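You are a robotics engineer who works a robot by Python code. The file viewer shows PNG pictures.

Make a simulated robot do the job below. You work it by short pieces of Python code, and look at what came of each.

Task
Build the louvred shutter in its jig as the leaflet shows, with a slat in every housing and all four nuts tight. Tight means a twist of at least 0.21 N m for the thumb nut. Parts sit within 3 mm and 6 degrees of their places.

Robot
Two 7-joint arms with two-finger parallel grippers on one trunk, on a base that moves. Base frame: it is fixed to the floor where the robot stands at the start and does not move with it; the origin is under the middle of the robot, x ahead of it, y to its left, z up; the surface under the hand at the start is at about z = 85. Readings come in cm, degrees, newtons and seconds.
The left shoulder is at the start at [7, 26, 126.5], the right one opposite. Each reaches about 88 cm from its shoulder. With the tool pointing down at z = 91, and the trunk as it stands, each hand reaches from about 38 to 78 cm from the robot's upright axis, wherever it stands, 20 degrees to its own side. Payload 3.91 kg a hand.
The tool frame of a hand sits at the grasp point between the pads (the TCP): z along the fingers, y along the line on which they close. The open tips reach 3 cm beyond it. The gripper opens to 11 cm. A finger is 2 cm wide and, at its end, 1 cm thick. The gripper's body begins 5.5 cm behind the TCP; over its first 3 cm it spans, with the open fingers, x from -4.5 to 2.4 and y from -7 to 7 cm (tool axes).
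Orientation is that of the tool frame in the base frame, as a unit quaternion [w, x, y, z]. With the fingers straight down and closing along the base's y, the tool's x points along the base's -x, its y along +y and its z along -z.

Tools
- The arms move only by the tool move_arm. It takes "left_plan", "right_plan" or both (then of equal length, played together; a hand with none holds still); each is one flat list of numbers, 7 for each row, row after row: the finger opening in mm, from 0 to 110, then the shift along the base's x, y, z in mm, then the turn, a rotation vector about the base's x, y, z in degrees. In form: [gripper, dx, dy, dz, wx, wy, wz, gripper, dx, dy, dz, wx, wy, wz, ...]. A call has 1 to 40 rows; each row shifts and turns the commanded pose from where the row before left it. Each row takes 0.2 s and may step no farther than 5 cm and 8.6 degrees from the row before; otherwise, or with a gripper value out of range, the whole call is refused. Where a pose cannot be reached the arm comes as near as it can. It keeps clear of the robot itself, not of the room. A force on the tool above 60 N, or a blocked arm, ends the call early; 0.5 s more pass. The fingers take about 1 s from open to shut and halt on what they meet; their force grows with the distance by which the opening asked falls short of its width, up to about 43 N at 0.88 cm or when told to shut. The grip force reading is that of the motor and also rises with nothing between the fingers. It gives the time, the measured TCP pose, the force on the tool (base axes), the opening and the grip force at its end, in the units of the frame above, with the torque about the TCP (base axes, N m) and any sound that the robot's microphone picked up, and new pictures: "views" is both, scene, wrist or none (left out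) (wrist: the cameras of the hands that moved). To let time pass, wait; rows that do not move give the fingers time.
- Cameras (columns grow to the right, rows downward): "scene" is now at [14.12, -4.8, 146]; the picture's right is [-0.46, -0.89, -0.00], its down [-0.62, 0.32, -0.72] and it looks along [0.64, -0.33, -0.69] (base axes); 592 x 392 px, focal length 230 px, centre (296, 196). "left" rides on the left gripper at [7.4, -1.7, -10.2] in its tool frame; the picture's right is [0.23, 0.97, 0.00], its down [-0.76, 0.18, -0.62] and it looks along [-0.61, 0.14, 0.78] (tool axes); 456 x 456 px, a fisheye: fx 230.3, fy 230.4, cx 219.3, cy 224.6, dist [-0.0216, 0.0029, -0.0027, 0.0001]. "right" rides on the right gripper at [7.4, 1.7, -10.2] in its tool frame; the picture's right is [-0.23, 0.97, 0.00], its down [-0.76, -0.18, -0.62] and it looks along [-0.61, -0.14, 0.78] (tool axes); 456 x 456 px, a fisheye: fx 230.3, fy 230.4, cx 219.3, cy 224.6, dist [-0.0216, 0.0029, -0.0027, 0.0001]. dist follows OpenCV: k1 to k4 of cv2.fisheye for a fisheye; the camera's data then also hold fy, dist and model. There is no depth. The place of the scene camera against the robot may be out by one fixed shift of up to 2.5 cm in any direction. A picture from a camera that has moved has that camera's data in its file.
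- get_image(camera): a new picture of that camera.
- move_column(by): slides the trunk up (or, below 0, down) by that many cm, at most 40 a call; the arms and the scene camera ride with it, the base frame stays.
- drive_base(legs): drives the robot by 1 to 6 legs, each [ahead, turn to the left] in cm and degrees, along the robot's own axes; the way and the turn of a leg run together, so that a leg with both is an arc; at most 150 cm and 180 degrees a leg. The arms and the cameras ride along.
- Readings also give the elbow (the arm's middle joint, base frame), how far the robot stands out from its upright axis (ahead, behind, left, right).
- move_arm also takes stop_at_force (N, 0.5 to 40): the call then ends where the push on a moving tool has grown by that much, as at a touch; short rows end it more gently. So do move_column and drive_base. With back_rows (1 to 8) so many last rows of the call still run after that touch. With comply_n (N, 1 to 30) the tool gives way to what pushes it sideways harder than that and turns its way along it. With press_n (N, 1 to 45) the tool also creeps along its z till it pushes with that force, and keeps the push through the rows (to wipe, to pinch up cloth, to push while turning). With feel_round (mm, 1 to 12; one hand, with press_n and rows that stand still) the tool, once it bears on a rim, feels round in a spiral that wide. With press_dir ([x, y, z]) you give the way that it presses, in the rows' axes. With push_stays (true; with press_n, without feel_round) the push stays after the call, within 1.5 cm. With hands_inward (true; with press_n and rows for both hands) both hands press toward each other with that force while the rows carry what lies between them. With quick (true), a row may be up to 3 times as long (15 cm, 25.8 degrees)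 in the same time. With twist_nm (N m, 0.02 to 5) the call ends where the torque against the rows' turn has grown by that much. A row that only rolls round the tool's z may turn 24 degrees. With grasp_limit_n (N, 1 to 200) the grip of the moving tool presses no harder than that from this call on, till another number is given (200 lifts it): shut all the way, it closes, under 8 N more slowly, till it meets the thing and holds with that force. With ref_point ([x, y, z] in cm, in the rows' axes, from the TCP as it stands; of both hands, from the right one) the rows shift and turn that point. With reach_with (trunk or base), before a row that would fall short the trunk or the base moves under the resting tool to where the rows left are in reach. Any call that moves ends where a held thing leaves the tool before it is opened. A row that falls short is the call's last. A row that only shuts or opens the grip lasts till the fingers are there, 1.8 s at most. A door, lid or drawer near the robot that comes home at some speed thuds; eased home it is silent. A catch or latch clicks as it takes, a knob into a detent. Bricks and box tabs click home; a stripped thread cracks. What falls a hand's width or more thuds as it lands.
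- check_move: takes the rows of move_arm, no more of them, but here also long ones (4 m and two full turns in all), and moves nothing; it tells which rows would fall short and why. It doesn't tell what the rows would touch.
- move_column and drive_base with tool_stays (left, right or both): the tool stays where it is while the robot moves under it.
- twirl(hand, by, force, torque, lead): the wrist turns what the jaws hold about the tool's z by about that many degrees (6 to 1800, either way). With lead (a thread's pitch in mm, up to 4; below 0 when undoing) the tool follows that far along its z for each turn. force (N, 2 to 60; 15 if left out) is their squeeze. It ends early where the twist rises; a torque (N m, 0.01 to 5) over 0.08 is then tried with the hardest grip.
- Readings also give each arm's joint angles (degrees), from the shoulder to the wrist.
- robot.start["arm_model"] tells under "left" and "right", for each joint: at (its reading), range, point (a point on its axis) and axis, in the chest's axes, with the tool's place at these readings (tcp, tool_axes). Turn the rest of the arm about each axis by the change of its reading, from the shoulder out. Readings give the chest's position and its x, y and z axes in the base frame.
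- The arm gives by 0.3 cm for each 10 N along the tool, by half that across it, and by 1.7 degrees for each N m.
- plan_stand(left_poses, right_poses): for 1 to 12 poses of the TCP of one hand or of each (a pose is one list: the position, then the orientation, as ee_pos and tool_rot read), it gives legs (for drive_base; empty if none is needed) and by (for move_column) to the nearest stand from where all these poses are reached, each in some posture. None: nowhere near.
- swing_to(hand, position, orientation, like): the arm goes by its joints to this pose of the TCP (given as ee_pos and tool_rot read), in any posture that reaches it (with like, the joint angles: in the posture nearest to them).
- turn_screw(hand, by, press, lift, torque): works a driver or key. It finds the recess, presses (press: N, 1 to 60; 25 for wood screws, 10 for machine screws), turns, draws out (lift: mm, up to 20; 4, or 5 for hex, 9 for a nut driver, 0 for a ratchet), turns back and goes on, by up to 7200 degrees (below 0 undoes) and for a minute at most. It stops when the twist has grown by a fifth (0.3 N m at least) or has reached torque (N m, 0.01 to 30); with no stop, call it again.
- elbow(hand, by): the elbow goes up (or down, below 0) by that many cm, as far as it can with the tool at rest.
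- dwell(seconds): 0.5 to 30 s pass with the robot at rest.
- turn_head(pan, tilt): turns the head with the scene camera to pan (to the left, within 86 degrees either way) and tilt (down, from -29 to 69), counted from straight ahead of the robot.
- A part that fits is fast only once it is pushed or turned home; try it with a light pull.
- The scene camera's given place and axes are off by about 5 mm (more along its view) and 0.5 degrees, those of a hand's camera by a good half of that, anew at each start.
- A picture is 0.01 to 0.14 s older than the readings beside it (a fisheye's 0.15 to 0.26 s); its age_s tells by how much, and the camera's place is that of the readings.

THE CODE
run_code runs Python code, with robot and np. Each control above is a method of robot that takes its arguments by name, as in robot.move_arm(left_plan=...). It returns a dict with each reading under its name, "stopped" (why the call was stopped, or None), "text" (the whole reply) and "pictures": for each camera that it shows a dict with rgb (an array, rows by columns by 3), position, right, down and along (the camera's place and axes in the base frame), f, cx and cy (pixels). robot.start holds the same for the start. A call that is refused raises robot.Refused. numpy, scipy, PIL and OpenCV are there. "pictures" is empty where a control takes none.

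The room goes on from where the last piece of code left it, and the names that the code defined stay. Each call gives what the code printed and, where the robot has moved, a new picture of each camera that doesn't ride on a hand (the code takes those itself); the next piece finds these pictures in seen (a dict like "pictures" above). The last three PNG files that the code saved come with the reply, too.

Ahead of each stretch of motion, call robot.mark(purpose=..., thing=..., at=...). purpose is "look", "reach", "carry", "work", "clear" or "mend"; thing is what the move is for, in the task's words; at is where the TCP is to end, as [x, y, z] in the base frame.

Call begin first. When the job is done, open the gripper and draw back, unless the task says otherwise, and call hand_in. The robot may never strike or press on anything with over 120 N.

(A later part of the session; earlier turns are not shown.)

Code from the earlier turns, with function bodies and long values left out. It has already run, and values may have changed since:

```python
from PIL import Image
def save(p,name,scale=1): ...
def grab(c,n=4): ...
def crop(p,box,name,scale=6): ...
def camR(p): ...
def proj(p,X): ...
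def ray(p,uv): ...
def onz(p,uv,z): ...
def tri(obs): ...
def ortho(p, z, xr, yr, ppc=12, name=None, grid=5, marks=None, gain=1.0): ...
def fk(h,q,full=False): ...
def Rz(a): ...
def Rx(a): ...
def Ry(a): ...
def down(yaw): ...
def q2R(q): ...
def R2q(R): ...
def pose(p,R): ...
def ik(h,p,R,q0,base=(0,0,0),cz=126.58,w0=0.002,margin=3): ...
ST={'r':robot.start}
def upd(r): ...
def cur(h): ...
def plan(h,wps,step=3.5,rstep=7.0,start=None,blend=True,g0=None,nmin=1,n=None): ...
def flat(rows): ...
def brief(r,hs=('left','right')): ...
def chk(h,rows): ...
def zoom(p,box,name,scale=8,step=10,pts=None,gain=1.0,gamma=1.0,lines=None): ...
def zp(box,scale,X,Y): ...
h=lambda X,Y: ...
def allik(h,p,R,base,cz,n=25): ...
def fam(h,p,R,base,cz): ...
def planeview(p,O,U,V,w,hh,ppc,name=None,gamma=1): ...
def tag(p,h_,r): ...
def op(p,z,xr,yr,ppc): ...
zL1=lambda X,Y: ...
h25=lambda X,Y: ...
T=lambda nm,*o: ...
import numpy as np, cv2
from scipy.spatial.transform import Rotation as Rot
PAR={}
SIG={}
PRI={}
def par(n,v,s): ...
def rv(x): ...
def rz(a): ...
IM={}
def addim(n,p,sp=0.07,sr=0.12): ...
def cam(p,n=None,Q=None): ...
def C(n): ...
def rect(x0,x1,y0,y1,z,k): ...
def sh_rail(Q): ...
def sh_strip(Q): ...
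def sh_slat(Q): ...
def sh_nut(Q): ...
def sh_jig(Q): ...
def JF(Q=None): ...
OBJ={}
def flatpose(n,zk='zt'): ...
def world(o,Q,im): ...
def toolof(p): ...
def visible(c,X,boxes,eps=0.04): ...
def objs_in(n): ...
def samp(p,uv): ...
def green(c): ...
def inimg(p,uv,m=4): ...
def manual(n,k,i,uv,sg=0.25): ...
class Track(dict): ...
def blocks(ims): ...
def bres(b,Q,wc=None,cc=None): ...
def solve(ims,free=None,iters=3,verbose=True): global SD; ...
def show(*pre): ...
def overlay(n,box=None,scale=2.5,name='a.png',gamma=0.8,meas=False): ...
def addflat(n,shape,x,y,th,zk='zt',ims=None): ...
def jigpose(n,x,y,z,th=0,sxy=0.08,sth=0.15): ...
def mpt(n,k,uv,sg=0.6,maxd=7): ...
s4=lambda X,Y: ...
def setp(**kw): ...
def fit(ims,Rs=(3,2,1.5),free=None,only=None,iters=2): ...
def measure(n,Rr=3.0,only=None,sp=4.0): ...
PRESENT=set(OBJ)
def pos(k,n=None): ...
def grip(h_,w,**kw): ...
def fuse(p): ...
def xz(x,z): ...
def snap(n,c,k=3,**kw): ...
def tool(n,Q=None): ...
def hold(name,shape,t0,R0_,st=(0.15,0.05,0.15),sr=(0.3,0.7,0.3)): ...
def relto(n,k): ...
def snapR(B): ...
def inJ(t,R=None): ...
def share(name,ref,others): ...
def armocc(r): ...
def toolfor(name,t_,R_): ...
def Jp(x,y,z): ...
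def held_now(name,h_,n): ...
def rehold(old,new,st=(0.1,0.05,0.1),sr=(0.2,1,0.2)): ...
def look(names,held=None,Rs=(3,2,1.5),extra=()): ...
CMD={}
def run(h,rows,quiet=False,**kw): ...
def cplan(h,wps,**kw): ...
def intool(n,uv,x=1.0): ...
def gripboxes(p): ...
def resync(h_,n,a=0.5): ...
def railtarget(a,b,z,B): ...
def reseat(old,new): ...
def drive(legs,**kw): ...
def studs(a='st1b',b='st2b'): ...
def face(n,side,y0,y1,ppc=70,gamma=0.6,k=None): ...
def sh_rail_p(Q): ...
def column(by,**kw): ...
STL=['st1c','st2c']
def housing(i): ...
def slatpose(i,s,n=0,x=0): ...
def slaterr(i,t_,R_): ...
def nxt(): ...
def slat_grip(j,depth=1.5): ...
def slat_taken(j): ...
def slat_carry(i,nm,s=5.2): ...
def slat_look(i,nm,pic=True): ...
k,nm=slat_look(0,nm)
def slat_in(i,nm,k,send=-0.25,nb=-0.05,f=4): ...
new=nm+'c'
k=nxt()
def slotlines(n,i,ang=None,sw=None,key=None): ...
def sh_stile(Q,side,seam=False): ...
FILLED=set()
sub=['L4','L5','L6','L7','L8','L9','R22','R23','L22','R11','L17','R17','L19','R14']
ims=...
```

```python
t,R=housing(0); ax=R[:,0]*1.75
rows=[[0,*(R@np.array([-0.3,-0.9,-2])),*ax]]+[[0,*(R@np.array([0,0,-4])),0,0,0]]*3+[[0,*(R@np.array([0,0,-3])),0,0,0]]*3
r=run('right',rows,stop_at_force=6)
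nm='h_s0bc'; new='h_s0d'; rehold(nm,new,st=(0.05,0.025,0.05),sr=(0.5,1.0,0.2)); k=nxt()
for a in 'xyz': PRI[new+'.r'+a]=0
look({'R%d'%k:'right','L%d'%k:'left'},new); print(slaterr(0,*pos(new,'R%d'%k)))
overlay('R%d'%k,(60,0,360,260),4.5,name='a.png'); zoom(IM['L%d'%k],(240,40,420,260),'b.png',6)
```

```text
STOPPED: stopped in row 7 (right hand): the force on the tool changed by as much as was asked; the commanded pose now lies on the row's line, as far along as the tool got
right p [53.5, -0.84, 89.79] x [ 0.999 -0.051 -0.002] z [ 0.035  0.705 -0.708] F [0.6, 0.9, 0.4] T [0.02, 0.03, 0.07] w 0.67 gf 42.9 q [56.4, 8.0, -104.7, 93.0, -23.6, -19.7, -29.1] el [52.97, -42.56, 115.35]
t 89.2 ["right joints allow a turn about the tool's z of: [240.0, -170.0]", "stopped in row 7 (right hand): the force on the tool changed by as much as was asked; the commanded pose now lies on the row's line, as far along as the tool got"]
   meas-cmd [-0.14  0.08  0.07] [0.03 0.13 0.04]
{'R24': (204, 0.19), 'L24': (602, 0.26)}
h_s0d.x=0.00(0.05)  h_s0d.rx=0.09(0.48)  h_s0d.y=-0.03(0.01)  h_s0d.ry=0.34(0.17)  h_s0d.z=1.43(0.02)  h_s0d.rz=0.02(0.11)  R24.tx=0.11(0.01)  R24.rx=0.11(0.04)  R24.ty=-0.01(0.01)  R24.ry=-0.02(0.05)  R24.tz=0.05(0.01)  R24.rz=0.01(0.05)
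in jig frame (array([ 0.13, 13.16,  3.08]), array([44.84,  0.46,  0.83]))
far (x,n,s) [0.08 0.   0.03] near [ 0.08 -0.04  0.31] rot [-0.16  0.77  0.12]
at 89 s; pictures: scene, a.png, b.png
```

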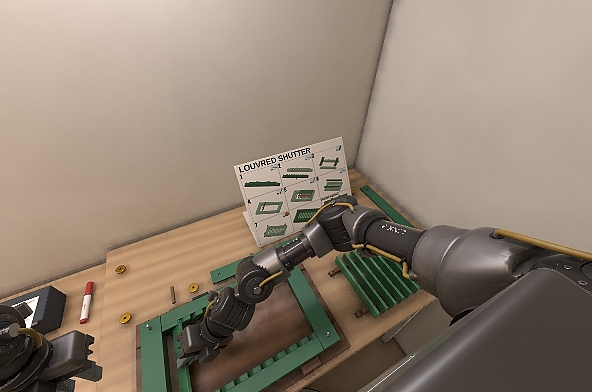

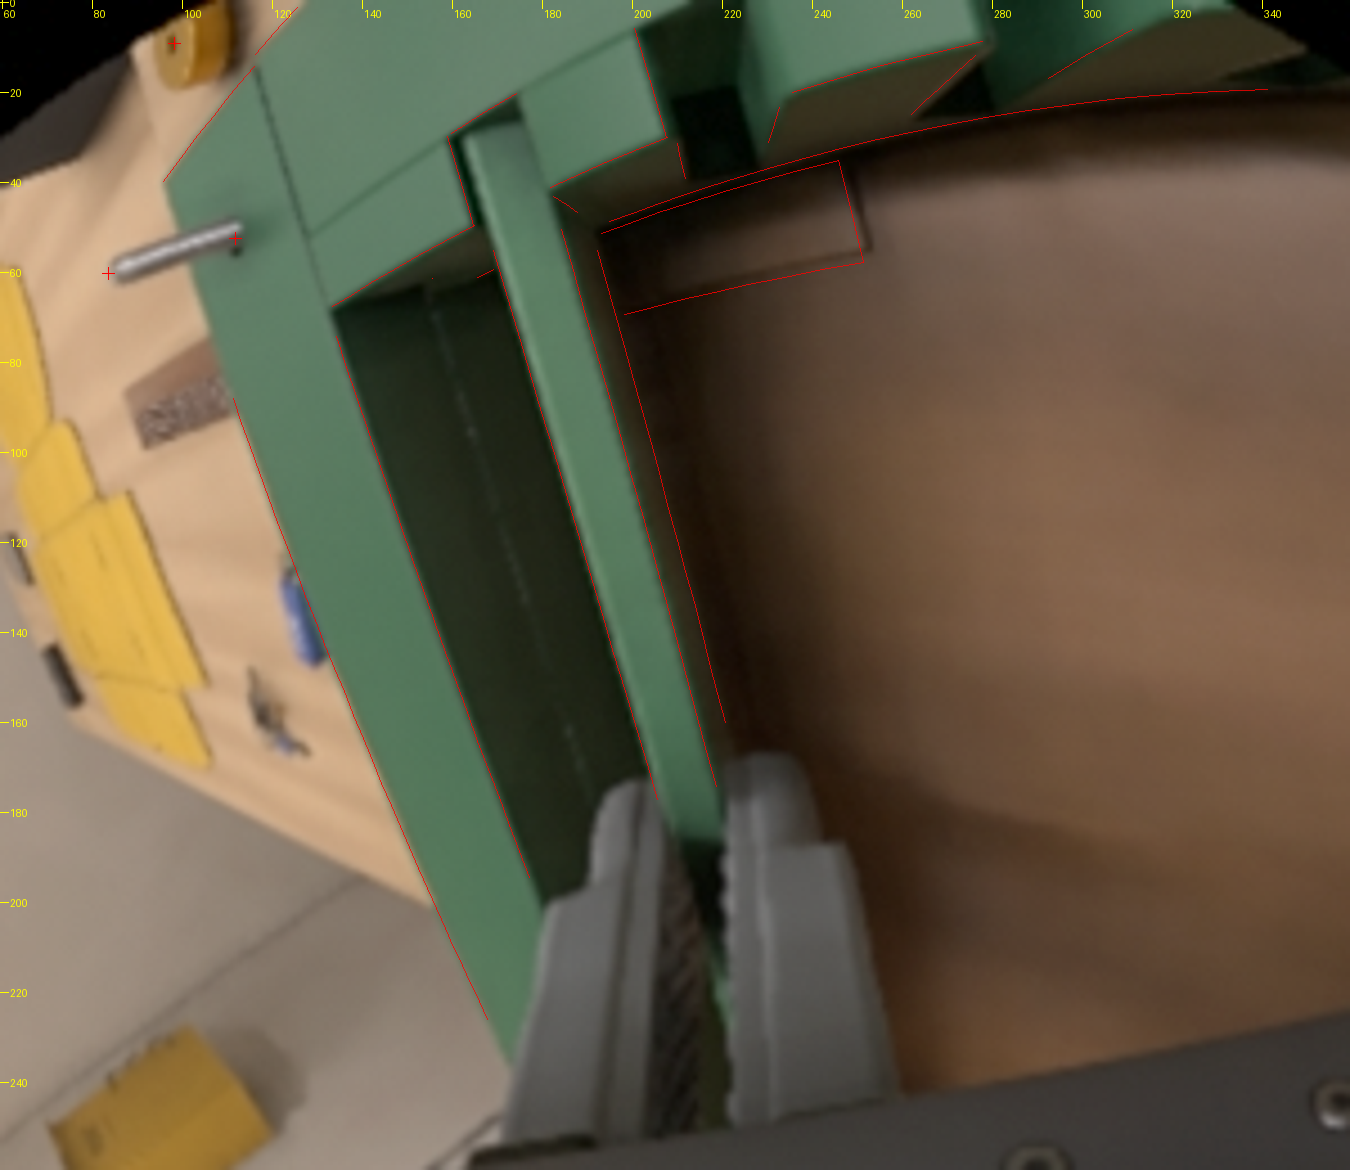

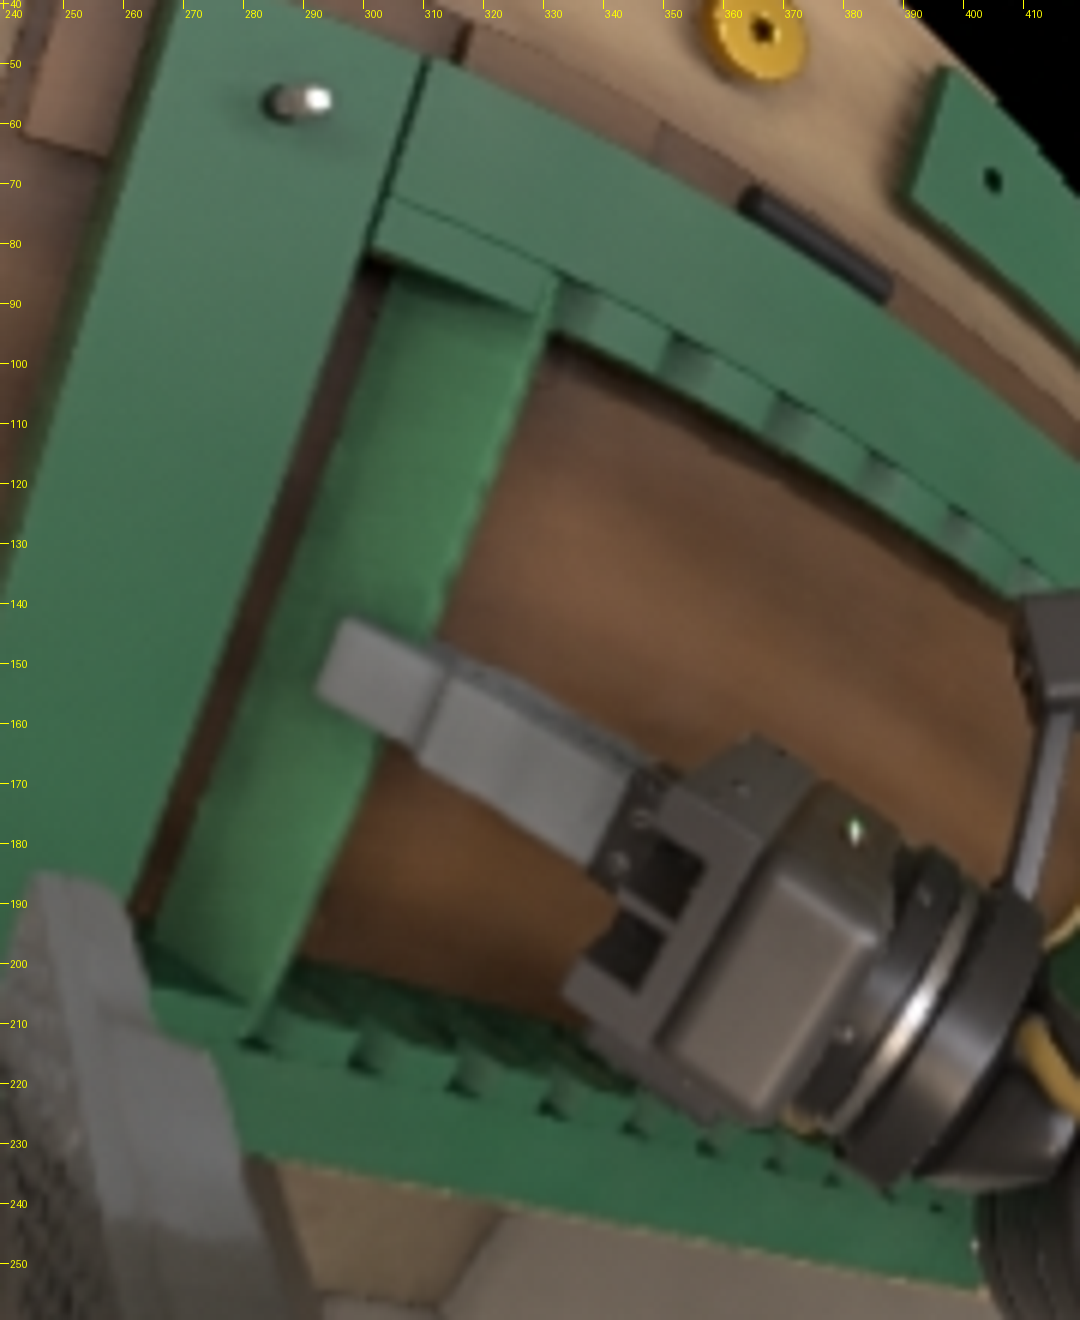

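```python
BIAS=np.array([-0.10,0.17,0.15]); GB=np.array([0.,0.05,-0.05])
def placed(i):
    nm='ps%d'%i; par(nm+'.s',0.05,0.15); par(nm+'.x',0,0.1); par(nm+'.ry',0,0.3); t,R=housing(i)
    OBJ[nm]=dict(shape=sh_slat,pose=lambda Q,im=None,t=t,R=R,nm=nm:(t+R@np.array([Q[nm+'.x'],-0.04,Q[nm+'.s']]),R@Ry(Q[nm+'.ry'])),ims=set(),mute=True); PRESENT.add(nm); FILLED.add(i)
    for k in [k for k in PRESENT if k.startswith('h_')]: PRESENT.discard(k)
def next_slat(j,depth=1.5):
    "let go, draw back and grip slat j"
    g,Rg=slat_grip(j,depth); g=g-GB; p,R=CMD['right']
    w1=p-R[:,2]*3.2; w2=np.array([(p[0]+g[0])/2,w1[1]-4 if w1[1]>-30 else w1[1]-2,97.5]); w3=g+[0.2,2.5,6.8]
    wps=[(w1,None,17)]+([(w2,Rx(-8)@R,20)] if w1[1]>-30 else [])+[(w3,Rx(4)@Rg,20),(g+[0,0,3.3],Rg,20),(g,Rg,20)]
    rows=cplan('right',wps,step=4.0,rstep=7.5,g0=17)
    rows[-1,1:]*=0.5; rows=np.vstack([rows,rows[-1:]])
    c=robot.check_move(right_plan=flat(rows))
    if 'every row' not in c['text']: print(c['text']); return None
    robot.mark(purpose='clear',thing='slat',at=list(w1)); run('right',[[17,0,0,0,0,0,0]],quiet=True)
    robot.mark(purpose='reach',thing='slat',at=list(g)); r=run('right',np.vstack([rows,[[0,0,0,0,0,0,0]]]))
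    return r
def slat_taken(j):
    global GB
    k='sl%d'%j; PRESENT.discard(k); n='R%d'%nxt(); snap(n,'right'); fit([n],(3,1.5),free=lambda q:q.startswith(n+'.')); a,B=relto(n,k); nm='h_s%d'%j
    hold(nm,sh_slat,[a[0],0,a[2]],snapR(B),st=(0.1,0.025,0.025),sr=(0.3,0.1,0.12)); OBJ[nm]['ims'].add(n)
    fit([n],(4,2.5,1.5),free=lambda q:q.startswith((n+'.',nm+'.'))); show(nm+'.')
    b=tool(n)[0]-CMD['right'][0]; print('   grip bias',np.round(b,2),'rack offset in hand',np.round(a,2)); GB=0.5*GB+0.5*b
    return n,nm
def slat_carry(i,nm,s=5.2,n0=-0.03):
    p,R=CMD['right']; t1,R1_=toolfor(nm,*slatpose(i,s,n0)); t0_,_=toolfor(nm,*slatpose(i,s+2.6,n0)); t1=t1-BIAS; t0_=t0_-BIAS
    wps=[(p+[0,0,4.4],None),(np.array([p[0]+0.8,p[1]+3,98.0]),Rx(3)@R)]
    wps+=[(np.array([t0_[0],t0_[1]-3.5,98.0]),Rx(-4)@R1_),(t0_,R1_),(t1,R1_)]
    return cplan('right',wps,step=4.0,rstep=7.5)
def slat_look(i,nm):
    global BIAS
    new=nm+'b'; rehold(nm,new,st=(0.03,0.025,0.02),sr=(0.2,0.12,0.1)); k=nxt()
    look({'R%d'%k:'right'},new)
    print(slaterr(i,*pos(new,'R%d'%k))); b=tool('R%d'%k)[0]-CMD['right'][0]; print('   bias',np.round(b,2)); BIAS=0.4*BIAS+0.6*b
    return k,new
def slat_in(i,nm,k,send=-0.2,nb=-0.06,f=6):
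    t,R=housing(i); t_,R_=pos(nm,'R%d'%k); e=R.T@(t_+R_@np.array([0,0,-PAR['Wsl']])-t)+[0,0,PAR['Wsl']]; er=np.degrees(Rot.from_matrix(R@R_.T).as_rotvec())
    er=np.where(abs(er)>0.15,er*0.7,0); e=e+R.T@np.cross(np.radians(er),-R[:,2]*4.9)
    ss=[e[2]-0.35]
    while ss[-1]>send+1e-6: ss.append(max(send,ss[-1]-(0.4 if ss[-1]>3.2 else 0.55 if ss[-1]>0.8 else 0.3)))
    rows=[]; prev=e.copy()
    for j,s in enumerate(ss):
        q=np.array([0,nb if s>3.0 else -0.01,s]); rows.append([0,*(R@(q-prev)*10),*(er if j==0 else np.zeros(3))]); prev=q
    r=run('right',rows,stop_at_force=f); print('   rows',len(rows))
    new=nm+'c'; rehold(nm,new,st=(0.02,0.025,0.02),sr=(0.3,0.3,0.2)); k2=nxt(); OBJ[new]['mute']=True
    look({'R%d'%k2:'right'},new); print(slaterr(i,*pos(new,'R%d'%k2)))
    t_,R_=pos(new,'R%d'%k2); return k2,(R.T@(t_-t))[2]
placed(0)
r=next_slat(1)
if r and not r['stopped']:
    n,nm=slat_taken(1); rows=slat_carry(1,nm); c=chk('right',rows)
    if 'every row' in c['text']:
        robot.mark(purpose='carry',thing='slat',at=list(toolfor(nm,*slatpose(1,0))[0])); r=run('right',rows)
        k,nm=slat_look(1,nm); overlay('R%d'%k,(60,0,360,260),4.5,name='a.png')
```

```text
right p [47.87, -48.43, 90.69] x [ 0.999 -0.054 -0.004] z [-0.004  0.004 -1.   ] F [0.1, 0.3, 0.2] T [0.07, 0.0, 0.0] w 0.67 gf 42.8 q [75.0, 53.9, -119.7, 121.8, -56.6, -28.2, -28.0] el [44.11, -68.75, 128.93]
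t 94.0 ["right joints allow a turn about the tool's z of: [200.0, -140.0]"]
   meas-cmd [-0.09 -0.02  0.17] [ 0.24  0.22 -0.  ]
{'R25': (798, 0.16)}
{'R25': (878, 0.18)}
h_s1.x=0.07(0.01)  h_s1.rx=0.27(0.25)  h_s1.y=-0.01(0.01)  h_s1.ry=-0.03(0.10)  h_s1.z=1.75(0.02)  h_s1.rz=-0.07(0.08)
   grip bias [-0.07 -0.06  0.18] rack offset in hand [ 0.06 -0.1   1.73]
check: every row is in reach
right p [53.23, -8.08, 93.74] x [ 0.998 -0.058 -0.   ] z [ 0.041  0.704 -0.709] F [-0.2, -0.4, 0.7] T [-0.02, -0.02, 0.03] w 0.67 gf 42.8 q [59.5, 19.6, -102.5, 107.2, -27.0, -21.6, -27.2] el [52.75, -50.07, 117.71]
t 97.4 ["right joints allow a turn about the tool's z of: [220.0, -160.0]"]
   meas-cmd [ 0.02 -0.11  0.17] [ 0.08 -0.02 -0.36]
{'R26': (255, 0.21)}
h_s1b.x=0.08(0.01)  h_s1b.rx=-0.12(0.18)  h_s1b.y=-0.03(0.01)  h_s1b.ry=-0.03(0.12)  h_s1b.z=1.76(0.02)  h_s1b.rz=0.00(0.07)  R26.tx=0.03(0.01)  R26.rx=0.05(0.04)  R26.ty=0.13(0.01)  R26.ry=0.11(0.05)  R26.tz=-0.01(0.02)  R26.rz=0.02(0.03)
in jig frame (array([0.22, 6.23, 6.73]), array([45.02,  0.1 , -0.05]))
far (x,n,s) [ 0.2  -0.1   5.41] near [ 0.2  -0.02  5.37] rot [ 0.02 -0.1  -0.24]
   bias [ 0.08 -0.02  0.25]
at 97 s; pictures: scene, a.png
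```

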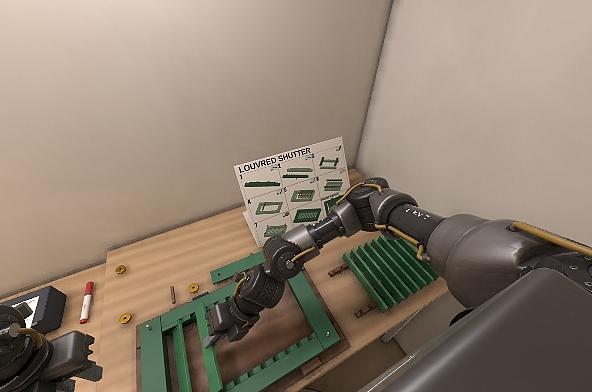

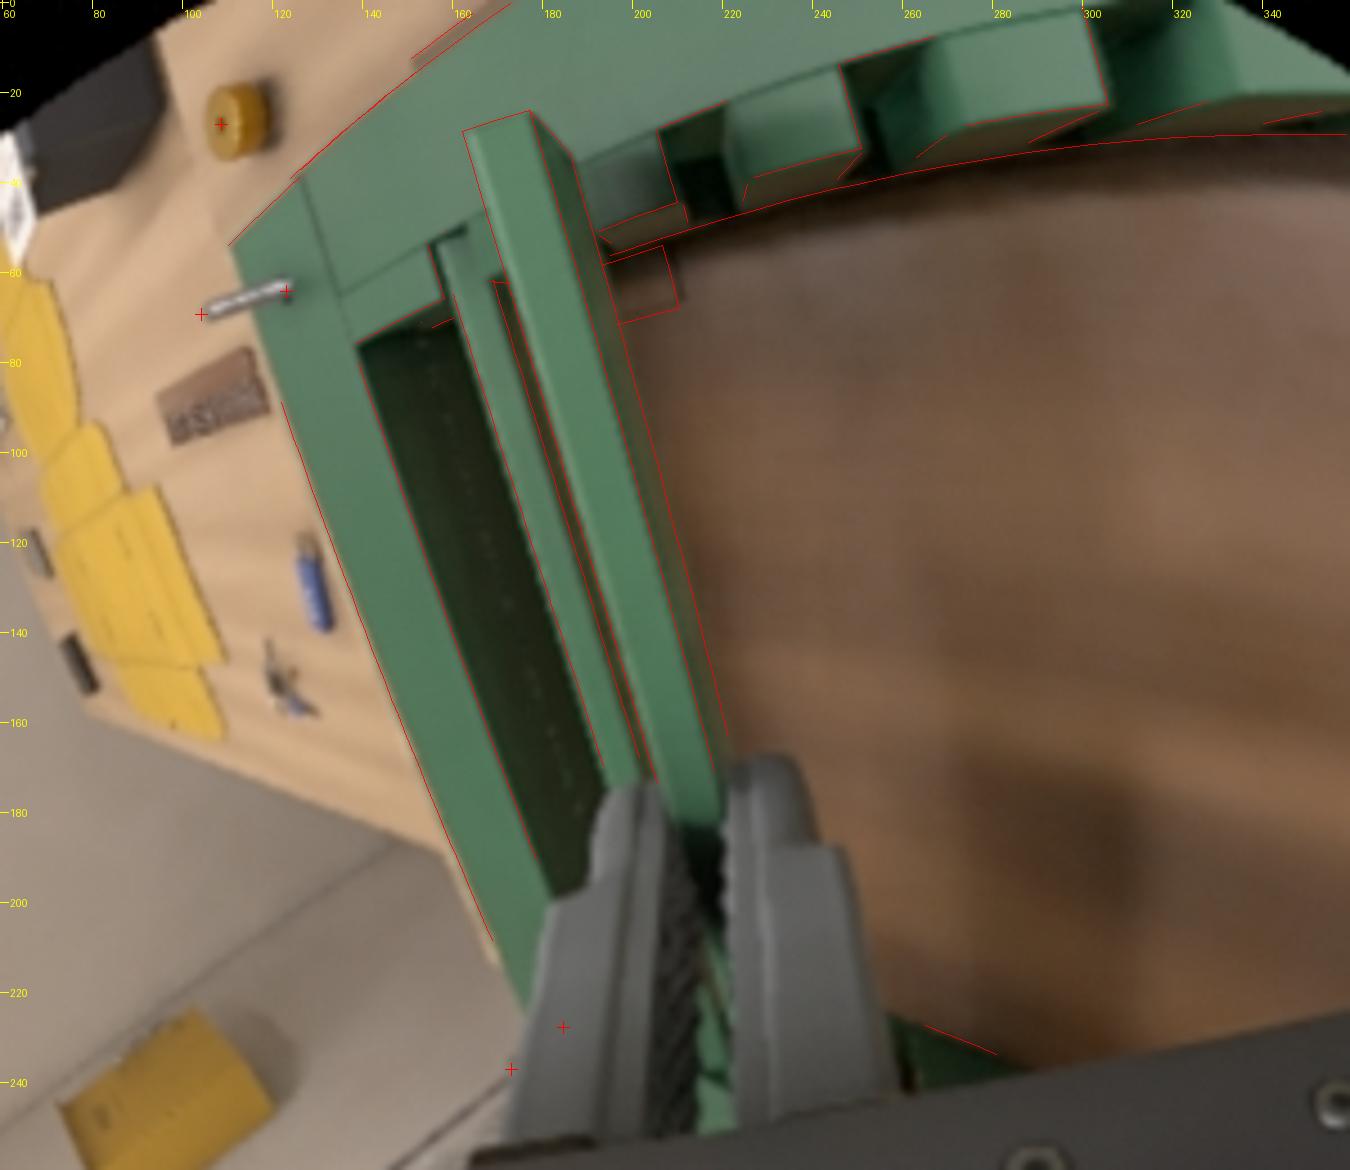

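```python
k2,s_=slat_in(1,nm,k); print(s_); overlay('R%d'%k2,(60,0,360,260),3.5,name='a.png')
```

```text
STOPPED: stopped in row 13 (right hand): the force on the tool changed by as much as was asked; the commanded pose now lies on the row's line, as far along as the tool got
right p [53.18, -4.32, 90.15] x [ 0.999 -0.046  0.001] z [ 0.033  0.704 -0.709] F [0.8, 3.1, 1.0] T [0.07, 0.04, -0.01] w 0.67 gf 42.8 q [55.5, 13.4, -103.2, 97.8, -24.5, -20.2, -31.2] el [52.41, -45.8, 114.98]
t 100.6 ["right joints allow a turn about the tool's z of: [240.0, -160.0]", "stopped in row 13 (right hand): the force on the tool changed by as much as was asked; the commanded pose now lies on the row's line, as far along as the tool got"]
   meas-cmd [-0.02  0.08  0.08] [ 0.08 -0.07  0.2 ]
   rows 13
{'R27': (173, 0.16)}
h_s1bc.x=0.08(0.02)  h_s1bc.rx=0.00(0.30)  h_s1bc.y=-0.03(0.03)  h_s1bc.ry=0.00(0.30)  h_s1bc.z=1.76(0.02)  h_s1bc.rz=0.00(0.20)  R27.tx=0.04(0.01)  R27.rx=0.12(0.04)  R27.ty=0.06(0.01)  R27.ry=0.06(0.05)  R27.tz=-0.06(0.02)  R27.rz=-0.20(0.04)
in jig frame (array([-0.01,  9.99,  3.05]), array([4.511e+01, 4.000e-02, 3.400e-01]))
far (x,n,s) [-0.02  0.02  0.1 ] near [-0.02 -0.01  0.15] rot [0.11 0.13 0.07]
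0.12241376060878091
at 101 s; pictures: scene, a.png
```

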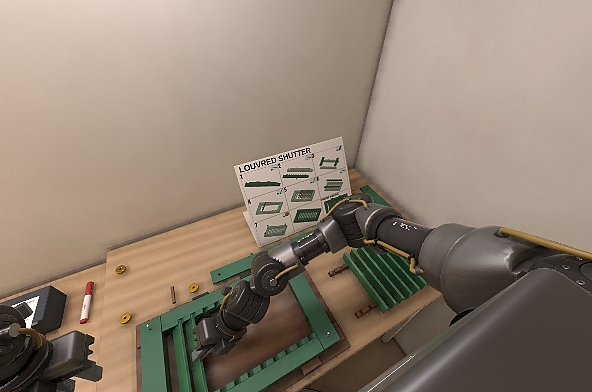

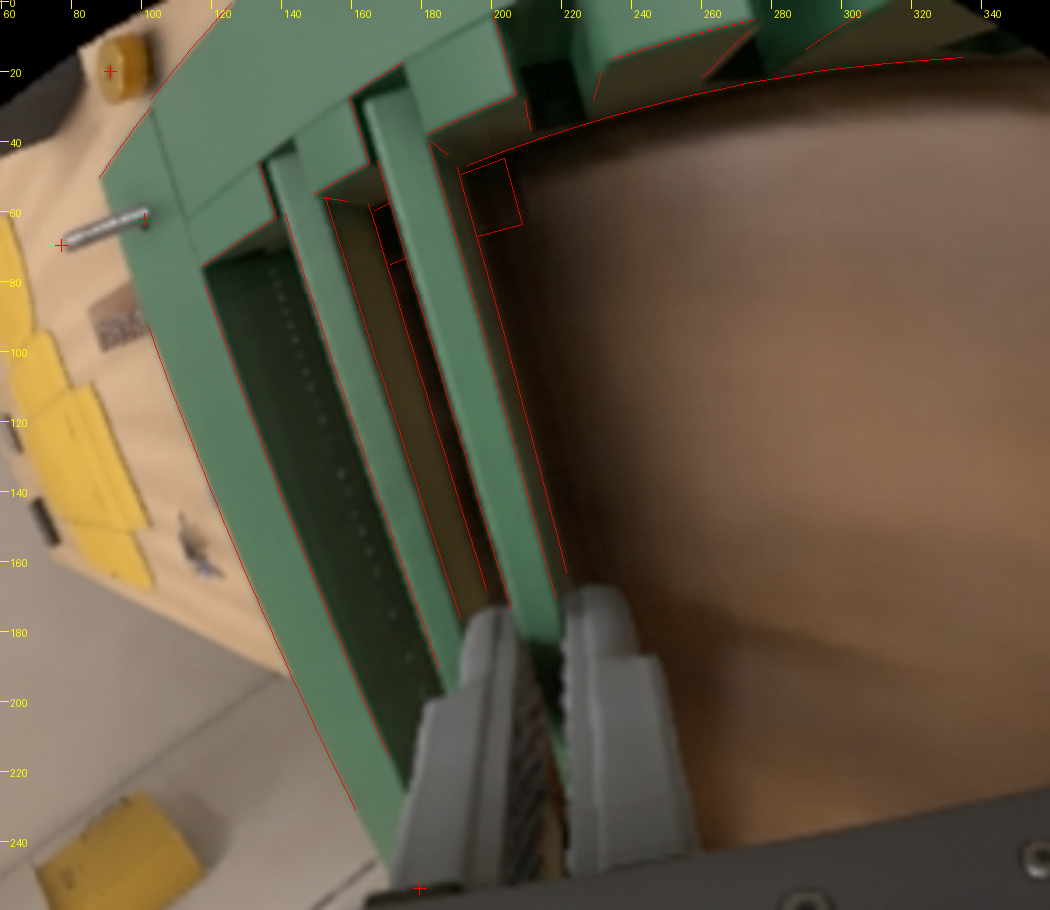

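```python
def slat_in(i,nm,k,send=-0.15,nb=-0.05,f=6,nd=0.04):
    t,R=housing(i); t_,R_=pos(nm,'R%d'%k); e=R.T@(t_+R_@np.array([0,0,-PAR['Wsl']])-t)+[0,0,PAR['Wsl']]; er=np.degrees(Rot.from_matrix(R@R_.T).as_rotvec())
    er=np.where(abs(er)>0.15,er*0.6,0); e=e+R.T@np.cross(np.radians(er),-R[:,2]*4.9)
    ss=[e[2]-0.35]
    while ss[-1]>send+1e-6: ss.append(max(send,ss[-1]-(0.4 if ss[-1]>3.2 else 0.55 if ss[-1]>0.8 else 0.3)))
    rows=[]; prev=e.copy()
    for j,s in enumerate(ss):
        q=np.array([0,nb if s>3.0 else nd,s]); rows.append([0,*(R@(q-prev)*10),*(er if j==0 else np.zeros(3))]); prev=q
    r=run('right',rows,stop_at_force=f); print('   rows',len(rows))
    new=nm+'c'; rehold(nm,new,st=(0.02,0.025,0.02),sr=(0.3,0.3,0.2)); k2=nxt(); OBJ[new]['mute']=True
    look({'R%d'%k2:'right'},new); print(slaterr(i,*pos(new,'R%d'%k2)))
    t_,R_=pos(new,'R%d'%k2); return k2,(R.T@(t_-t))[2]
def cycle(i,depth=1.5,insert=True):
    global nm,k,k2
    print('=== slat',i); placed(i-1)
    r=next_slat(i,depth)
    if not r or r['stopped'] or not 0.55<r['right_gripper_width']<0.85: return False
    n,nm=slat_taken(i); rows=slat_carry(i,nm); c=robot.check_move(right_plan=flat(rows))
    if 'every row' not in c['text']: print(c['text']); return False
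    robot.mark(purpose='carry',thing='slat',at=list(toolfor(nm,*slatpose(i,0))[0])); r=run('right',rows)
    if r['stopped']: return False
    k,nm=slat_look(i,nm); t,R=housing(i); e=R.T@(pos(nm,'R%d'%k)[0]-t)
    if abs(e[0])>0.5 or abs(e[1])>0.6 or not insert: overlay('R%d'%k,(60,0,360,260),3.5,name='a.png'); return False
    k2,s_=slat_in(i,nm,k); overlay('R%d'%k2,(60,0,360,260),3.5,name='s%d.png'%i)
    return s_<0.35
for i in (2,3):
    if not cycle(i): print('HALT'); break
```

```text
=== slat 2
right p [47.64, -51.48, 90.38] x [ 0.999 -0.05  -0.002] z [-0.002  0.004 -1.   ] F [0.8, 0.2, -0.2] T [0.0, -0.03, 0.01] w 0.63 gf 42.7 q [72.5, 59.0, -116.8, 119.2, -55.5, -27.0, -36.0] el [40.78, -70.65, 129.37]
t 106.1 ["right joints allow a turn about the tool's z of: [210.0, -140.0]"]
   meas-cmd [-0.17 -0.02 -0.03] [0.23 0.11 0.25]
{'R28': (732, 0.17)}
{'R28': (819, 0.18)}
h_s2.x=-0.01(0.01)  h_s2.rx=-0.00(0.24)  h_s2.y=-0.01(0.01)  h_s2.ry=-0.03(0.10)  h_s2.z=1.42(0.02)  h_s2.rz=-0.03(0.08)
   grip bias [ 0.01 -0.04 -0.04] rack offset in hand [-0.04 -0.03  1.4 ]
right p [52.88, -10.73, 93.36] x [ 0.999 -0.055  0.001] z [ 0.04   0.708 -0.705] F [-0.4, 0.5, 0.4] T [-0.02, 0.03, 0.02] w 0.63 gf 43.0 q [58.2, 23.9, -101.5, 109.3, -27.1, -20.7, -29.9] el [51.5, -52.87, 117.71]
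t 109.4 ["right joints allow a turn about the tool's z of: [220.0, -160.0]"]
   meas-cmd [-0.16  0.1   0.09] [ 0.17 -0.07 -0.17]
{'R29': (262, 0.2)}
h_s2b.x=-0.01(0.01)  h_s2b.rx=-0.16(0.18)  h_s2b.y=-0.04(0.01)  h_s2b.ry=-0.03(0.12)  h_s2b.z=1.43(0.02)  h_s2b.rz=-0.00(0.07)  R29.tx=0.09(0.01)  R29.rx=-0.06(0.04)  R29.ty=0.05(0.01)  R29.ry=0.18(0.05)  R29.tz=0.07(0.02)  R29.rz=-0.10(0.03)
in jig frame (array([-0.02,  3.3 ,  6.64]), array([44.9 ,  0.18, -0.06]))
far (x,n,s) [-0.05  0.01  5.14] near [-0.05  0.11  5.12] rot [-0.1  -0.05 -0.31]
   bias [-0.04  0.15  0.21]
STOPPED: stopped in row 12 (right hand): the force on the tool changed by as much as was asked; the commanded pose now lies on the row's line, as far along as the tool got
right p [53.16, -7.32, 89.93] x [ 0.999 -0.048  0.002] z [ 0.035  0.708 -0.705] F [1.8, 2.0, 0.9] T [0.05, 0.01, -0.02] w 0.63 gf 42.8 q [54.4, 18.2, -101.9, 100.4, -24.5, -19.3, -34.0] el [51.17, -49.24, 114.62]
t 112.6 ["right joints allow a turn about the tool's z of: [230.0, -160.0]", "stopped in row 12 (right hand): the force on the tool changed by as much as was asked; the commanded pose now lies on the row's line, as far along as the tool got"]
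   meas-cmd [-0.11  0.1   0.1 ] [0.17 0.02 0.04]
   rows 12
{'R30': (199, 0.2)}
h_s2bc.x=-0.01(0.02)  h_s2bc.rx=0.00(0.30)  h_s2bc.y=-0.04(0.03)  h_s2bc.ry=0.00(0.30)  h_s2bc.z=1.43(0.02)  h_s2bc.rz=0.00(0.20)  R30.tx=0.07(0.01)  R30.rx=0.13(0.03)  R30.ty=0.09(0.01)  R30.ry=0.01(0.04)  R30.tz=-0.08(0.01)  R30.rz=-0.08(0.03)
in jig frame (array([0.11, 6.8 , 3.05]), array([ 4.521e+01, -3.000e-02,  2.500e-01]))
far (x,n,s) [0.09 0.02 0.11] near [ 0.09 -0.    0.12] rot [0.21 0.02 0.06]
=== slat 3
right p [47.57, -54.46, 90.42] x [ 0.999 -0.05   0.002] z [ 0.002  0.006 -1.   ] F [-0.3, -0.4, -0.5] T [-0.02, 0.0, -0.1] w 0.68 gf 42.7 q [73.7, 64.1, -116.4, 118.6, -55.2, -24.7, -41.4] el [38.37, -72.4, 129.9]
t 117.6 ["right joints allow a turn about the tool's z of: [210.0, -130.0]"]
   meas-cmd [-0.04  0.09 -0.04] [ 0.34 -0.12  0.21]
{'R31': (649, 0.16)}
{'R31': (735, 0.18)}
h_s3.x=0.03(0.01)  h_s3.rx=-0.25(0.24)  h_s3.y=-0.01(0.01)  h_s3.ry=-0.03(0.10)  h_s3.z=1.49(0.02)  h_s3.rz=0.04(0.08)
   grip bias [-0.02  0.07 -0.01] rack offset in hand [0.   0.09 1.48]
right p [52.61, -14.17, 93.35] x [ 0.999 -0.055  0.001] z [ 0.04   0.71  -0.703] F [-0.2, 0.4, 0.0] T [-0.03, 0.02, -0.01] w 0.68 gf 43.0 q [58.2, 29.4, -101.5, 112.3, -26.4, -18.9, -32.2] el [50.48, -56.3, 117.73]
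t 121.0 ["right joints allow a turn about the tool's z of: [210.0, -150.0]"]
   meas-cmd [-0.25 -0.03  0.03] [ 0.08 -0.01 -0.23]
{'R32': (259, 0.2)}
h_s3b.x=0.03(0.01)  h_s3b.rx=-0.12(0.18)  h_s3b.y=-0.05(0.01)  h_s3b.ry=-0.03(0.12)  h_s3b.z=1.50(0.02)  h_s3b.rz=-0.02(0.07)  R32.tx=0.14(0.01)  R32.rx=0.09(0.04)  R32.ty=0.11(0.01)  R32.ry=0.10(0.05)  R32.tz=-0.07(0.02)  R32.rz=-0.08(0.03)
in jig frame (array([ 0.03, -0.02,  6.47]), array([45.02,  0.09, -0.1 ]))
far (x,n,s) [-0.   -0.18  5.12] near [-0.   -0.09  5.07] rot [ 0.02 -0.15 -0.27]
   bias [-0.04  0.08  0.03]
STOPPED: stopped in row 12 (right hand): the force on the tool changed by as much as was asked; the commanded pose now lies on the row's line, as far along as the tool got
right p [52.96, -10.33, 89.88] x [ 0.999 -0.047  0.004] z [ 0.036  0.71  -0.704] F [-0.2, -0.2, 0.7] T [-0.01, 0.0, -0.07] w 0.68 gf 43.1 q [54.7, 23.0, -101.7, 104.1, -24.6, -18.5, -35.2] el [50.42, -51.9, 115.08]
t 124.1 ["right joints allow a turn about the tool's z of: [230.0, -150.0]", "stopped in row 12 (right hand): the force on the tool changed by as much as was asked; the commanded pose now lies on the row's line, as far along as the tool got"]
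   meas-cmd [-0.11  0.07  0.06] [ 0.03 -0.18  0.02]
   rows 12
{'R33': (217, 0.23)}
h_s3bc.x=0.03(0.02)  h_s3bc.rx=0.00(0.30)  h_s3bc.y=-0.05(0.03)  h_s3bc.ry=0.00(0.30)  h_s3bc.z=1.50(0.02)  h_s3bc.rz=0.00(0.20)  R33.tx=0.06(0.01)  R33.rx=0.10(0.03)  R33.ty=-0.05(0.01)  R33.ry=0.19(0.04)  R33.tz=-0.05(0.01)  R33.rz=-0.17(0.03)
in jig frame (array([0.09, 3.67, 3.05]), array([4.502e+01, 2.000e-02, 2.400e-01]))
far (x,n,s) [0.06 0.06 0.05] near [0.06 0.06 0.07] rot [0.02 0.05 0.02]
at 124 s; pictures: scene, s2.png, s3.png
```

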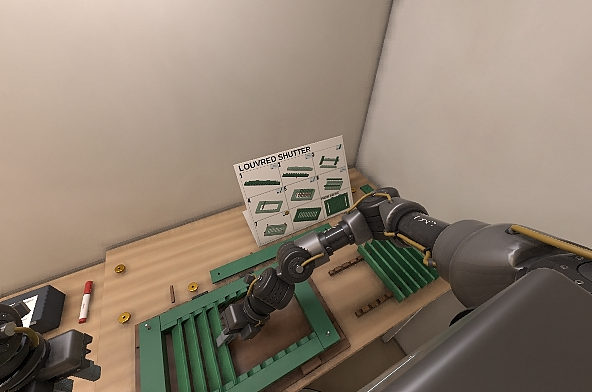

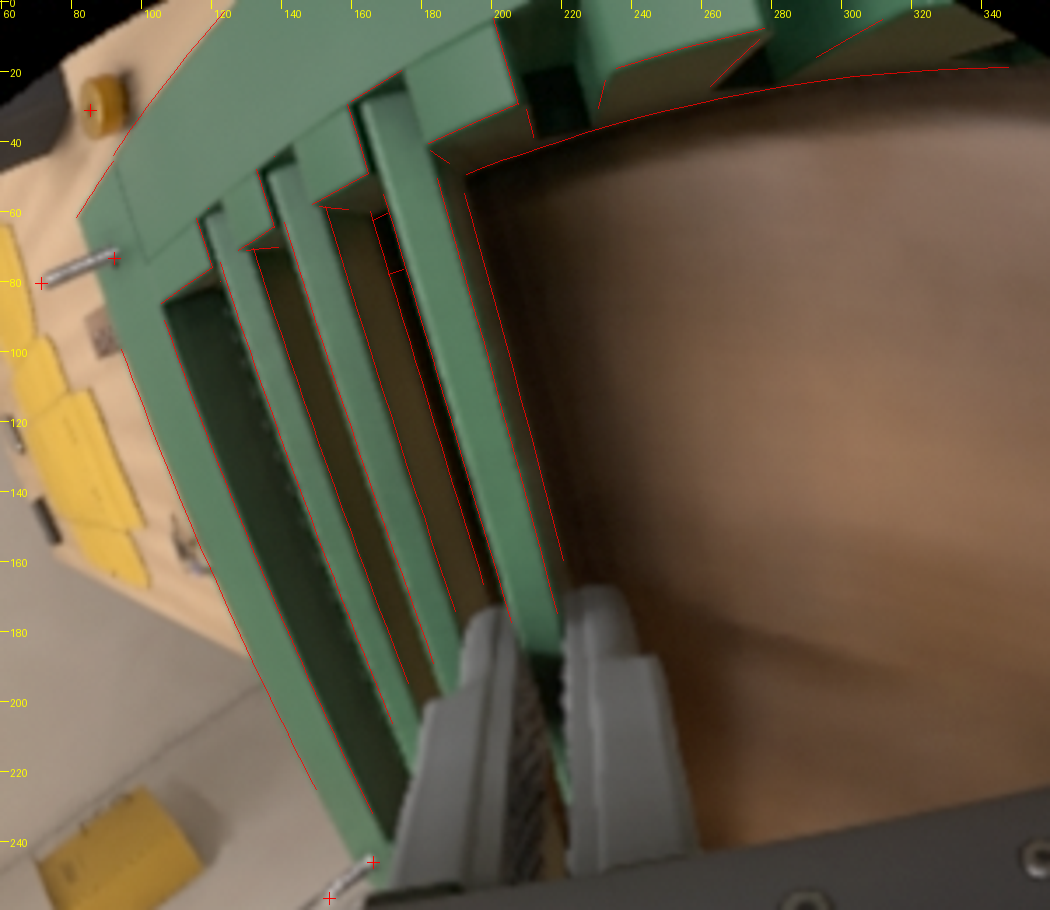

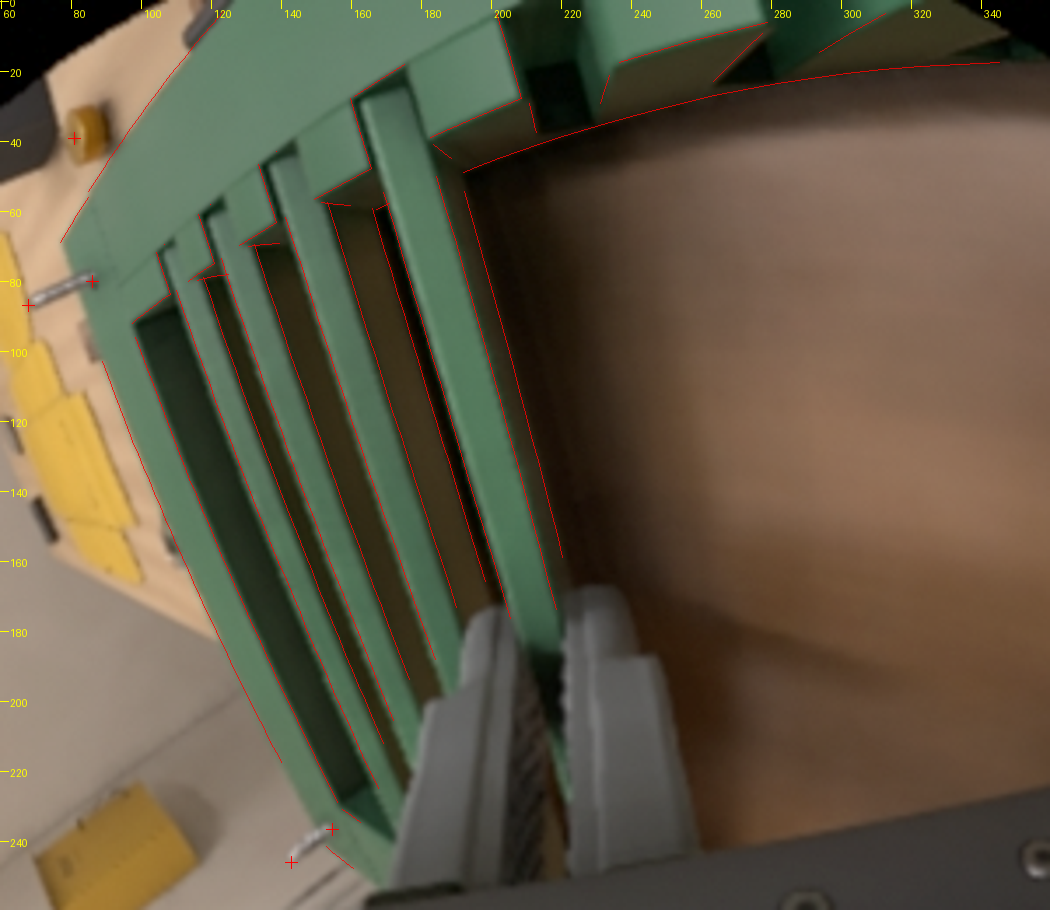

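```python
_st=slat_taken
def slat_taken(j):
    r=ST['r']; b=r['robot x, y, heading']; print('   stands out right',r['stands out'][3],'-> y',round(b[1]-r['stands out'][3],1)); return _st(j)
for i in (4,5,6):
    if not cycle(i): print('HALT'); break
```

```text
=== slat 4
right p [47.36, -57.56, 90.63] x [ 0.999 -0.054 -0.   ] z [ 0.     0.004 -1.   ] F [-0.1, 0.7, -0.1] T [0.0, -0.03, 0.02] w 0.65 gf 43.4 q [73.5, 68.5, -115.3, 116.0, -54.5, -22.0, -47.8] el [35.84, -73.36, 130.5]
t 129.4 ["right joints allow a turn about the tool's z of: [220.0, -120.0]"]
   meas-cmd [-0.09  0.13  0.16] [ 0.23 -0.01 -0.07]
   stands out right 67.9 -> y -80.3
{'R34': (597, 0.17)}
{'R34': (689, 0.2)}
h_s4.x=0.05(0.01)  h_s4.rx=-0.22(0.24)  h_s4.y=-0.02(0.01)  h_s4.ry=-0.02(0.10)  h_s4.z=1.70(0.02)  h_s4.rz=-0.07(0.08)
   grip bias [-0.06 -0.01  0.19] rack offset in hand [ 0.04 -0.03  1.68]
right p [52.48, -17.39, 93.73] x [ 0.999 -0.055  0.001] z [ 0.04   0.708 -0.705] F [-0.2, 0.0, -1.1] T [-0.02, 0.01, 0.0] w 0.65 gf 42.7 q [58.7, 34.3, -101.8, 114.6, -26.2, -16.9, -33.7] el [48.99, -58.92, 118.85]
t 132.6 ["right joints allow a turn about the tool's z of: [210.0, -140.0]"]
   meas-cmd [-0.2   0.08  0.17] [-0.05 -0.1  -0.15]
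{'R35': (289, 0.26)}
h_s4b.x=0.05(0.01)  h_s4b.rx=-0.14(0.18)  h_s4b.y=-0.05(0.01)  h_s4b.ry=-0.03(0.12)  h_s4b.z=1.71(0.02)  h_s4b.rz=0.02(0.07)  R35.tx=0.13(0.01)  R35.rx=0.09(0.05)  R35.ty=0.06(0.01)  R35.ry=0.07(0.06)  R35.tz=-0.09(0.02)  R35.rz=-0.10(0.03)
in jig frame (array([ 0.09, -3.17,  6.66]), array([ 4.489e+01,  2.000e-02, -8.000e-02]))
far (x,n,s) [ 0.05 -0.01  5.22] near [0.05 0.06 5.15] rot [-0.11 -0.18 -0.21]
   bias [0.   0.12 0.12]
right p [52.77, -13.73, 90.07] x [ 0.999 -0.048  0.001] z [ 0.036  0.715 -0.699] F [-0.1, -0.1, 3.6] T [0.0, 0.09, -0.03] w 0.65 gf 43.2 q [54.5, 28.1, -101.9, 106.7, -23.7, -16.8, -37.4] el [49.29, -55.56, 115.89]
t 135.7 ["right joints allow a turn about the tool's z of: [220.0, -150.0]"]
   meas-cmd [-0.06 -0.04  0.27] [ 0.46 -0.13  0.05]
   rows 13
{'R36': (215, 0.24)}
h_s4bc.x=0.05(0.02)  h_s4bc.rx=0.00(0.30)  h_s4bc.y=-0.05(0.03)  h_s4bc.ry=0.00(0.30)  h_s4bc.z=1.71(0.02)  h_s4bc.rz=0.00(0.20)  R36.tx=0.02(0.01)  R36.rx=-0.03(0.03)  R36.ty=0.01(0.01)  R36.ry=0.04(0.04)  R36.tz=-0.05(0.01)  R36.rz=-0.07(0.04)
in jig frame (array([0.07, 0.45, 3.01]), array([45.26, -0.06,  0.27]))
far (x,n,s) [0.03 0.05 0.05] near [0.03 0.01 0.05] rot [0.26 0.01 0.09]
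=== slat 5
right p [47.28, -60.92, 90.62] x [ 0.999 -0.046  0.002] z [ 0.002  0.006 -1.   ] F [0.3, 2.6, -0.6] T [0.13, -0.03, -0.1] w 0.67 gf 43.1 q [76.2, 72.4, -117.2, 113.4, -52.9, -18.5, -54.2] el [33.7, -74.79, 131.09]
t 141.2 ["right joints allow a turn about the tool's z of: [230.0, -120.0]"]
   meas-cmd [-0.02 -0.15  0.24] [ 0.34 -0.12  0.33]
   stands out right 68.7 -> y -81.1
{'R37': (531, 0.2)}
{'R37': (597, 0.21)}
h_s5.x=-0.00(0.01)  h_s5.rx=0.03(0.30)  h_s5.y=0.09(0.01)  h_s5.ry=-0.03(0.10)  h_s5.z=1.61(0.02)  h_s5.rz=0.27(0.08)
   grip bias [-0.04 -0.24  0.19] rack offset in hand [-0.02 -0.23  1.6 ]
right p [52.62, -20.59, 93.78] x [ 0.999 -0.047  0.004] z [ 0.036  0.707 -0.707] F [0.9, -0.3, -0.4] T [-0.03, 0.0, 0.02] w 0.66 gf 43.2 q [60.3, 38.7, -104.2, 115.5, -24.6, -13.8, -36.1] el [47.76, -61.54, 120.43]
t 144.7 ["right joints allow a turn about the tool's z of: [210.0, -140.0]"]
   meas-cmd [ 0.06 -0.04  0.21] [ 0.06 -0.03  0.04]
{'R38': (343, 0.25)}
h_s5b.x=-0.00(0.01)  h_s5b.rx=0.02(0.18)  h_s5b.y=-0.04(0.01)  h_s5b.ry=-0.01(0.12)  h_s5b.z=1.61(0.02)  h_s5b.rz=-0.17(0.07)  R38.tx=0.01(0.01)  R38.rx=0.11(0.03)  R38.ty=0.07(0.01)  R38.ry=0.11(0.05)  R38.tz=-0.06(0.01)  R38.rz=-0.11(0.03)
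in jig frame (array([ 0.19, -6.42,  6.82]), array([4.512e+01, 1.000e-02, 1.800e-01]))
far (x,n,s) [0.13 0.12 5.33] near [0.13 0.12 5.33] rot [ 0.12  0.   -0.01]
   bias [0.11 0.02 0.22]
STOPPED: stopped in row 14 (right hand): the force on the tool changed by as much as was asked; the commanded pose now lies on the row's line, as far along as the tool got
right p [52.65, -16.94, 89.97] x [ 0.999 -0.048  0.002] z [ 0.035  0.707 -0.706] F [0.4, -0.6, 1.7] T [0.02, -0.01, -0.12] w 0.66 gf 43.2 q [55.7, 32.1, -104.1, 108.4, -22.3, -15.1, -38.6] el [48.65, -57.52, 117.11]
t 148.2 ["right joints allow a turn about the tool's z of: [220.0, -140.0]", "stopped in row 14 (right hand): the force on the tool changed by as much as was asked; the commanded pose now lies on the row's line, as far along as the tool got"]
   meas-cmd [ 0.03 -0.13  0.25] [ 0.11  0.11 -0.03]
   rows 14
{'R39': (239, 0.26)}
h_s5bc.x=-0.00(0.02)  h_s5bc.rx=0.00(0.30)  h_s5bc.y=-0.04(0.03)  h_s5bc.ry=0.00(0.30)  h_s5bc.z=1.61(0.02)  h_s5bc.rz=0.00(0.20)  R39.tx=-0.02(0.01)  R39.rx=0.01(0.02)  R39.ty=0.05(0.01)  R39.ry=0.09(0.03)  R39.tz=-0.03(0.01)  R39.rz=-0.14(0.03)
in jig frame (array([-0.02, -2.77,  3.02]), array([45.08,  0.07,  0.06]))
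far (x,n,s) [-0.06 -0.01  0.07] near [-0.06  0.04  0.05] rot [ 0.08 -0.05 -0.14]
=== slat 6
right p [47.09, -63.92, 90.42] x [ 0.999 -0.05  -0.   ] z [ 0.     0.002 -1.   ] F [-0.5, 1.1, 0.6] T [0.04, 0.02, -0.05] w 0.69 gf 43.2 q [71.2, 74.4, -112.7, 108.0, -51.9, -16.3, -60.9] el [32.48, -75.36, 131.79]
t 153.1 ["right joints allow a turn about the tool's z of: [230.0, -110.0]"]
   meas-cmd [-0.03 -0.16  0.09] [ 0.11 -0.    0.14]
   stands out right 69.0 -> y -81.4
{'R40': (442, 0.24)}
{'R40': (541, 0.28)}
h_s6.x=-0.03(0.01)  h_s6.rx=0.13(0.24)  h_s6.y=0.02(0.01)  h_s6.ry=-0.05(0.10)  h_s6.z=1.59(0.02)  h_s6.rz=0.13(0.08)
   grip bias [ 0.1  -0.22  0.2 ] rack offset in hand [-0.11 -0.09  1.56]
right p [52.13, -23.83, 93.63] x [ 0.999 -0.053  0.002] z [ 0.039  0.708 -0.705] F [-0.4, 0.0, -0.8] T [-0.02, -0.01, 0.01] w 0.68 gf 43.0 q [59.8, 43.6, -104.1, 116.5, -24.3, -11.1, -38.7] el [45.88, -63.93, 121.13]
t 156.2 ["right joints allow a turn about the tool's z of: [210.0, -140.0]"]
   meas-cmd [-0.22 -0.1   0.19] [ 0.31 -0.   -0.17]
{'R41': (363, 0.28)}
h_s6b.x=-0.03(0.01)  h_s6b.rx=-0.13(0.18)  h_s6b.y=-0.04(0.01)  h_s6b.ry=-0.01(0.12)  h_s6b.z=1.59(0.02)  h_s6b.rz=-0.09(0.07)  R41.tx=0.12(0.01)  R41.rx=0.12(0.03)  R41.ty=0.08(0.01)  R41.ry=0.19(0.04)  R41.tz=-0.06(0.01)  R41.rz=-0.03(0.03)
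in jig frame (array([-0.03, -9.65,  6.67]), array([4.528e+01, 1.700e-01, 4.000e-02]))
far (x,n,s) [-0.1  -0.03  5.24] near [-0.1   0.05  5.25] rot [ 0.28  0.01 -0.22]
   bias [-0.05 -0.01  0.18]
right p [52.59, -20.18, 90.05] x [ 0.999 -0.045  0.005] z [ 0.036  0.705 -0.708] F [0.5, 0.0, 1.8] T [0.03, 0.18, -0.02] w 0.68 gf 43.2 q [56.3, 36.5, -105.1, 109.3, -21.5, -12.1, -40.9] el [47.72, -59.99, 118.13]
t 159.2 ["right joints allow a turn about the tool's z of: [220.0, -140.0]"]
   meas-cmd [-0.05 -0.29  0.39] [ 0.22 -0.08  0.16]
   rows 13
{'R42': (280, 0.28)}
h_s6bc.x=-0.03(0.02)  h_s6bc.rx=0.00(0.30)  h_s6bc.y=-0.04(0.03)  h_s6bc.ry=0.00(0.30)  h_s6bc.z=1.59(0.02)  h_s6bc.rz=0.00(0.20)  R42.tx=0.01(0.01)  R42.rx=-0.01(0.03)  R42.ty=0.07(0.01)  R42.ry=0.03(0.04)  R42.tz=-0.01(0.01)  R42.rz=-0.02(0.03)
in jig frame (array([ 0.14, -6.02,  3.1 ]), array([44.94, -0.22,  0.42]))
far (x,n,s) [0.08 0.09 0.15] near [ 0.08 -0.02  0.15] rot [-0.06  0.    0.31]
at 159 s; pictures: scene, s4.png, s5.png, s6.png
```

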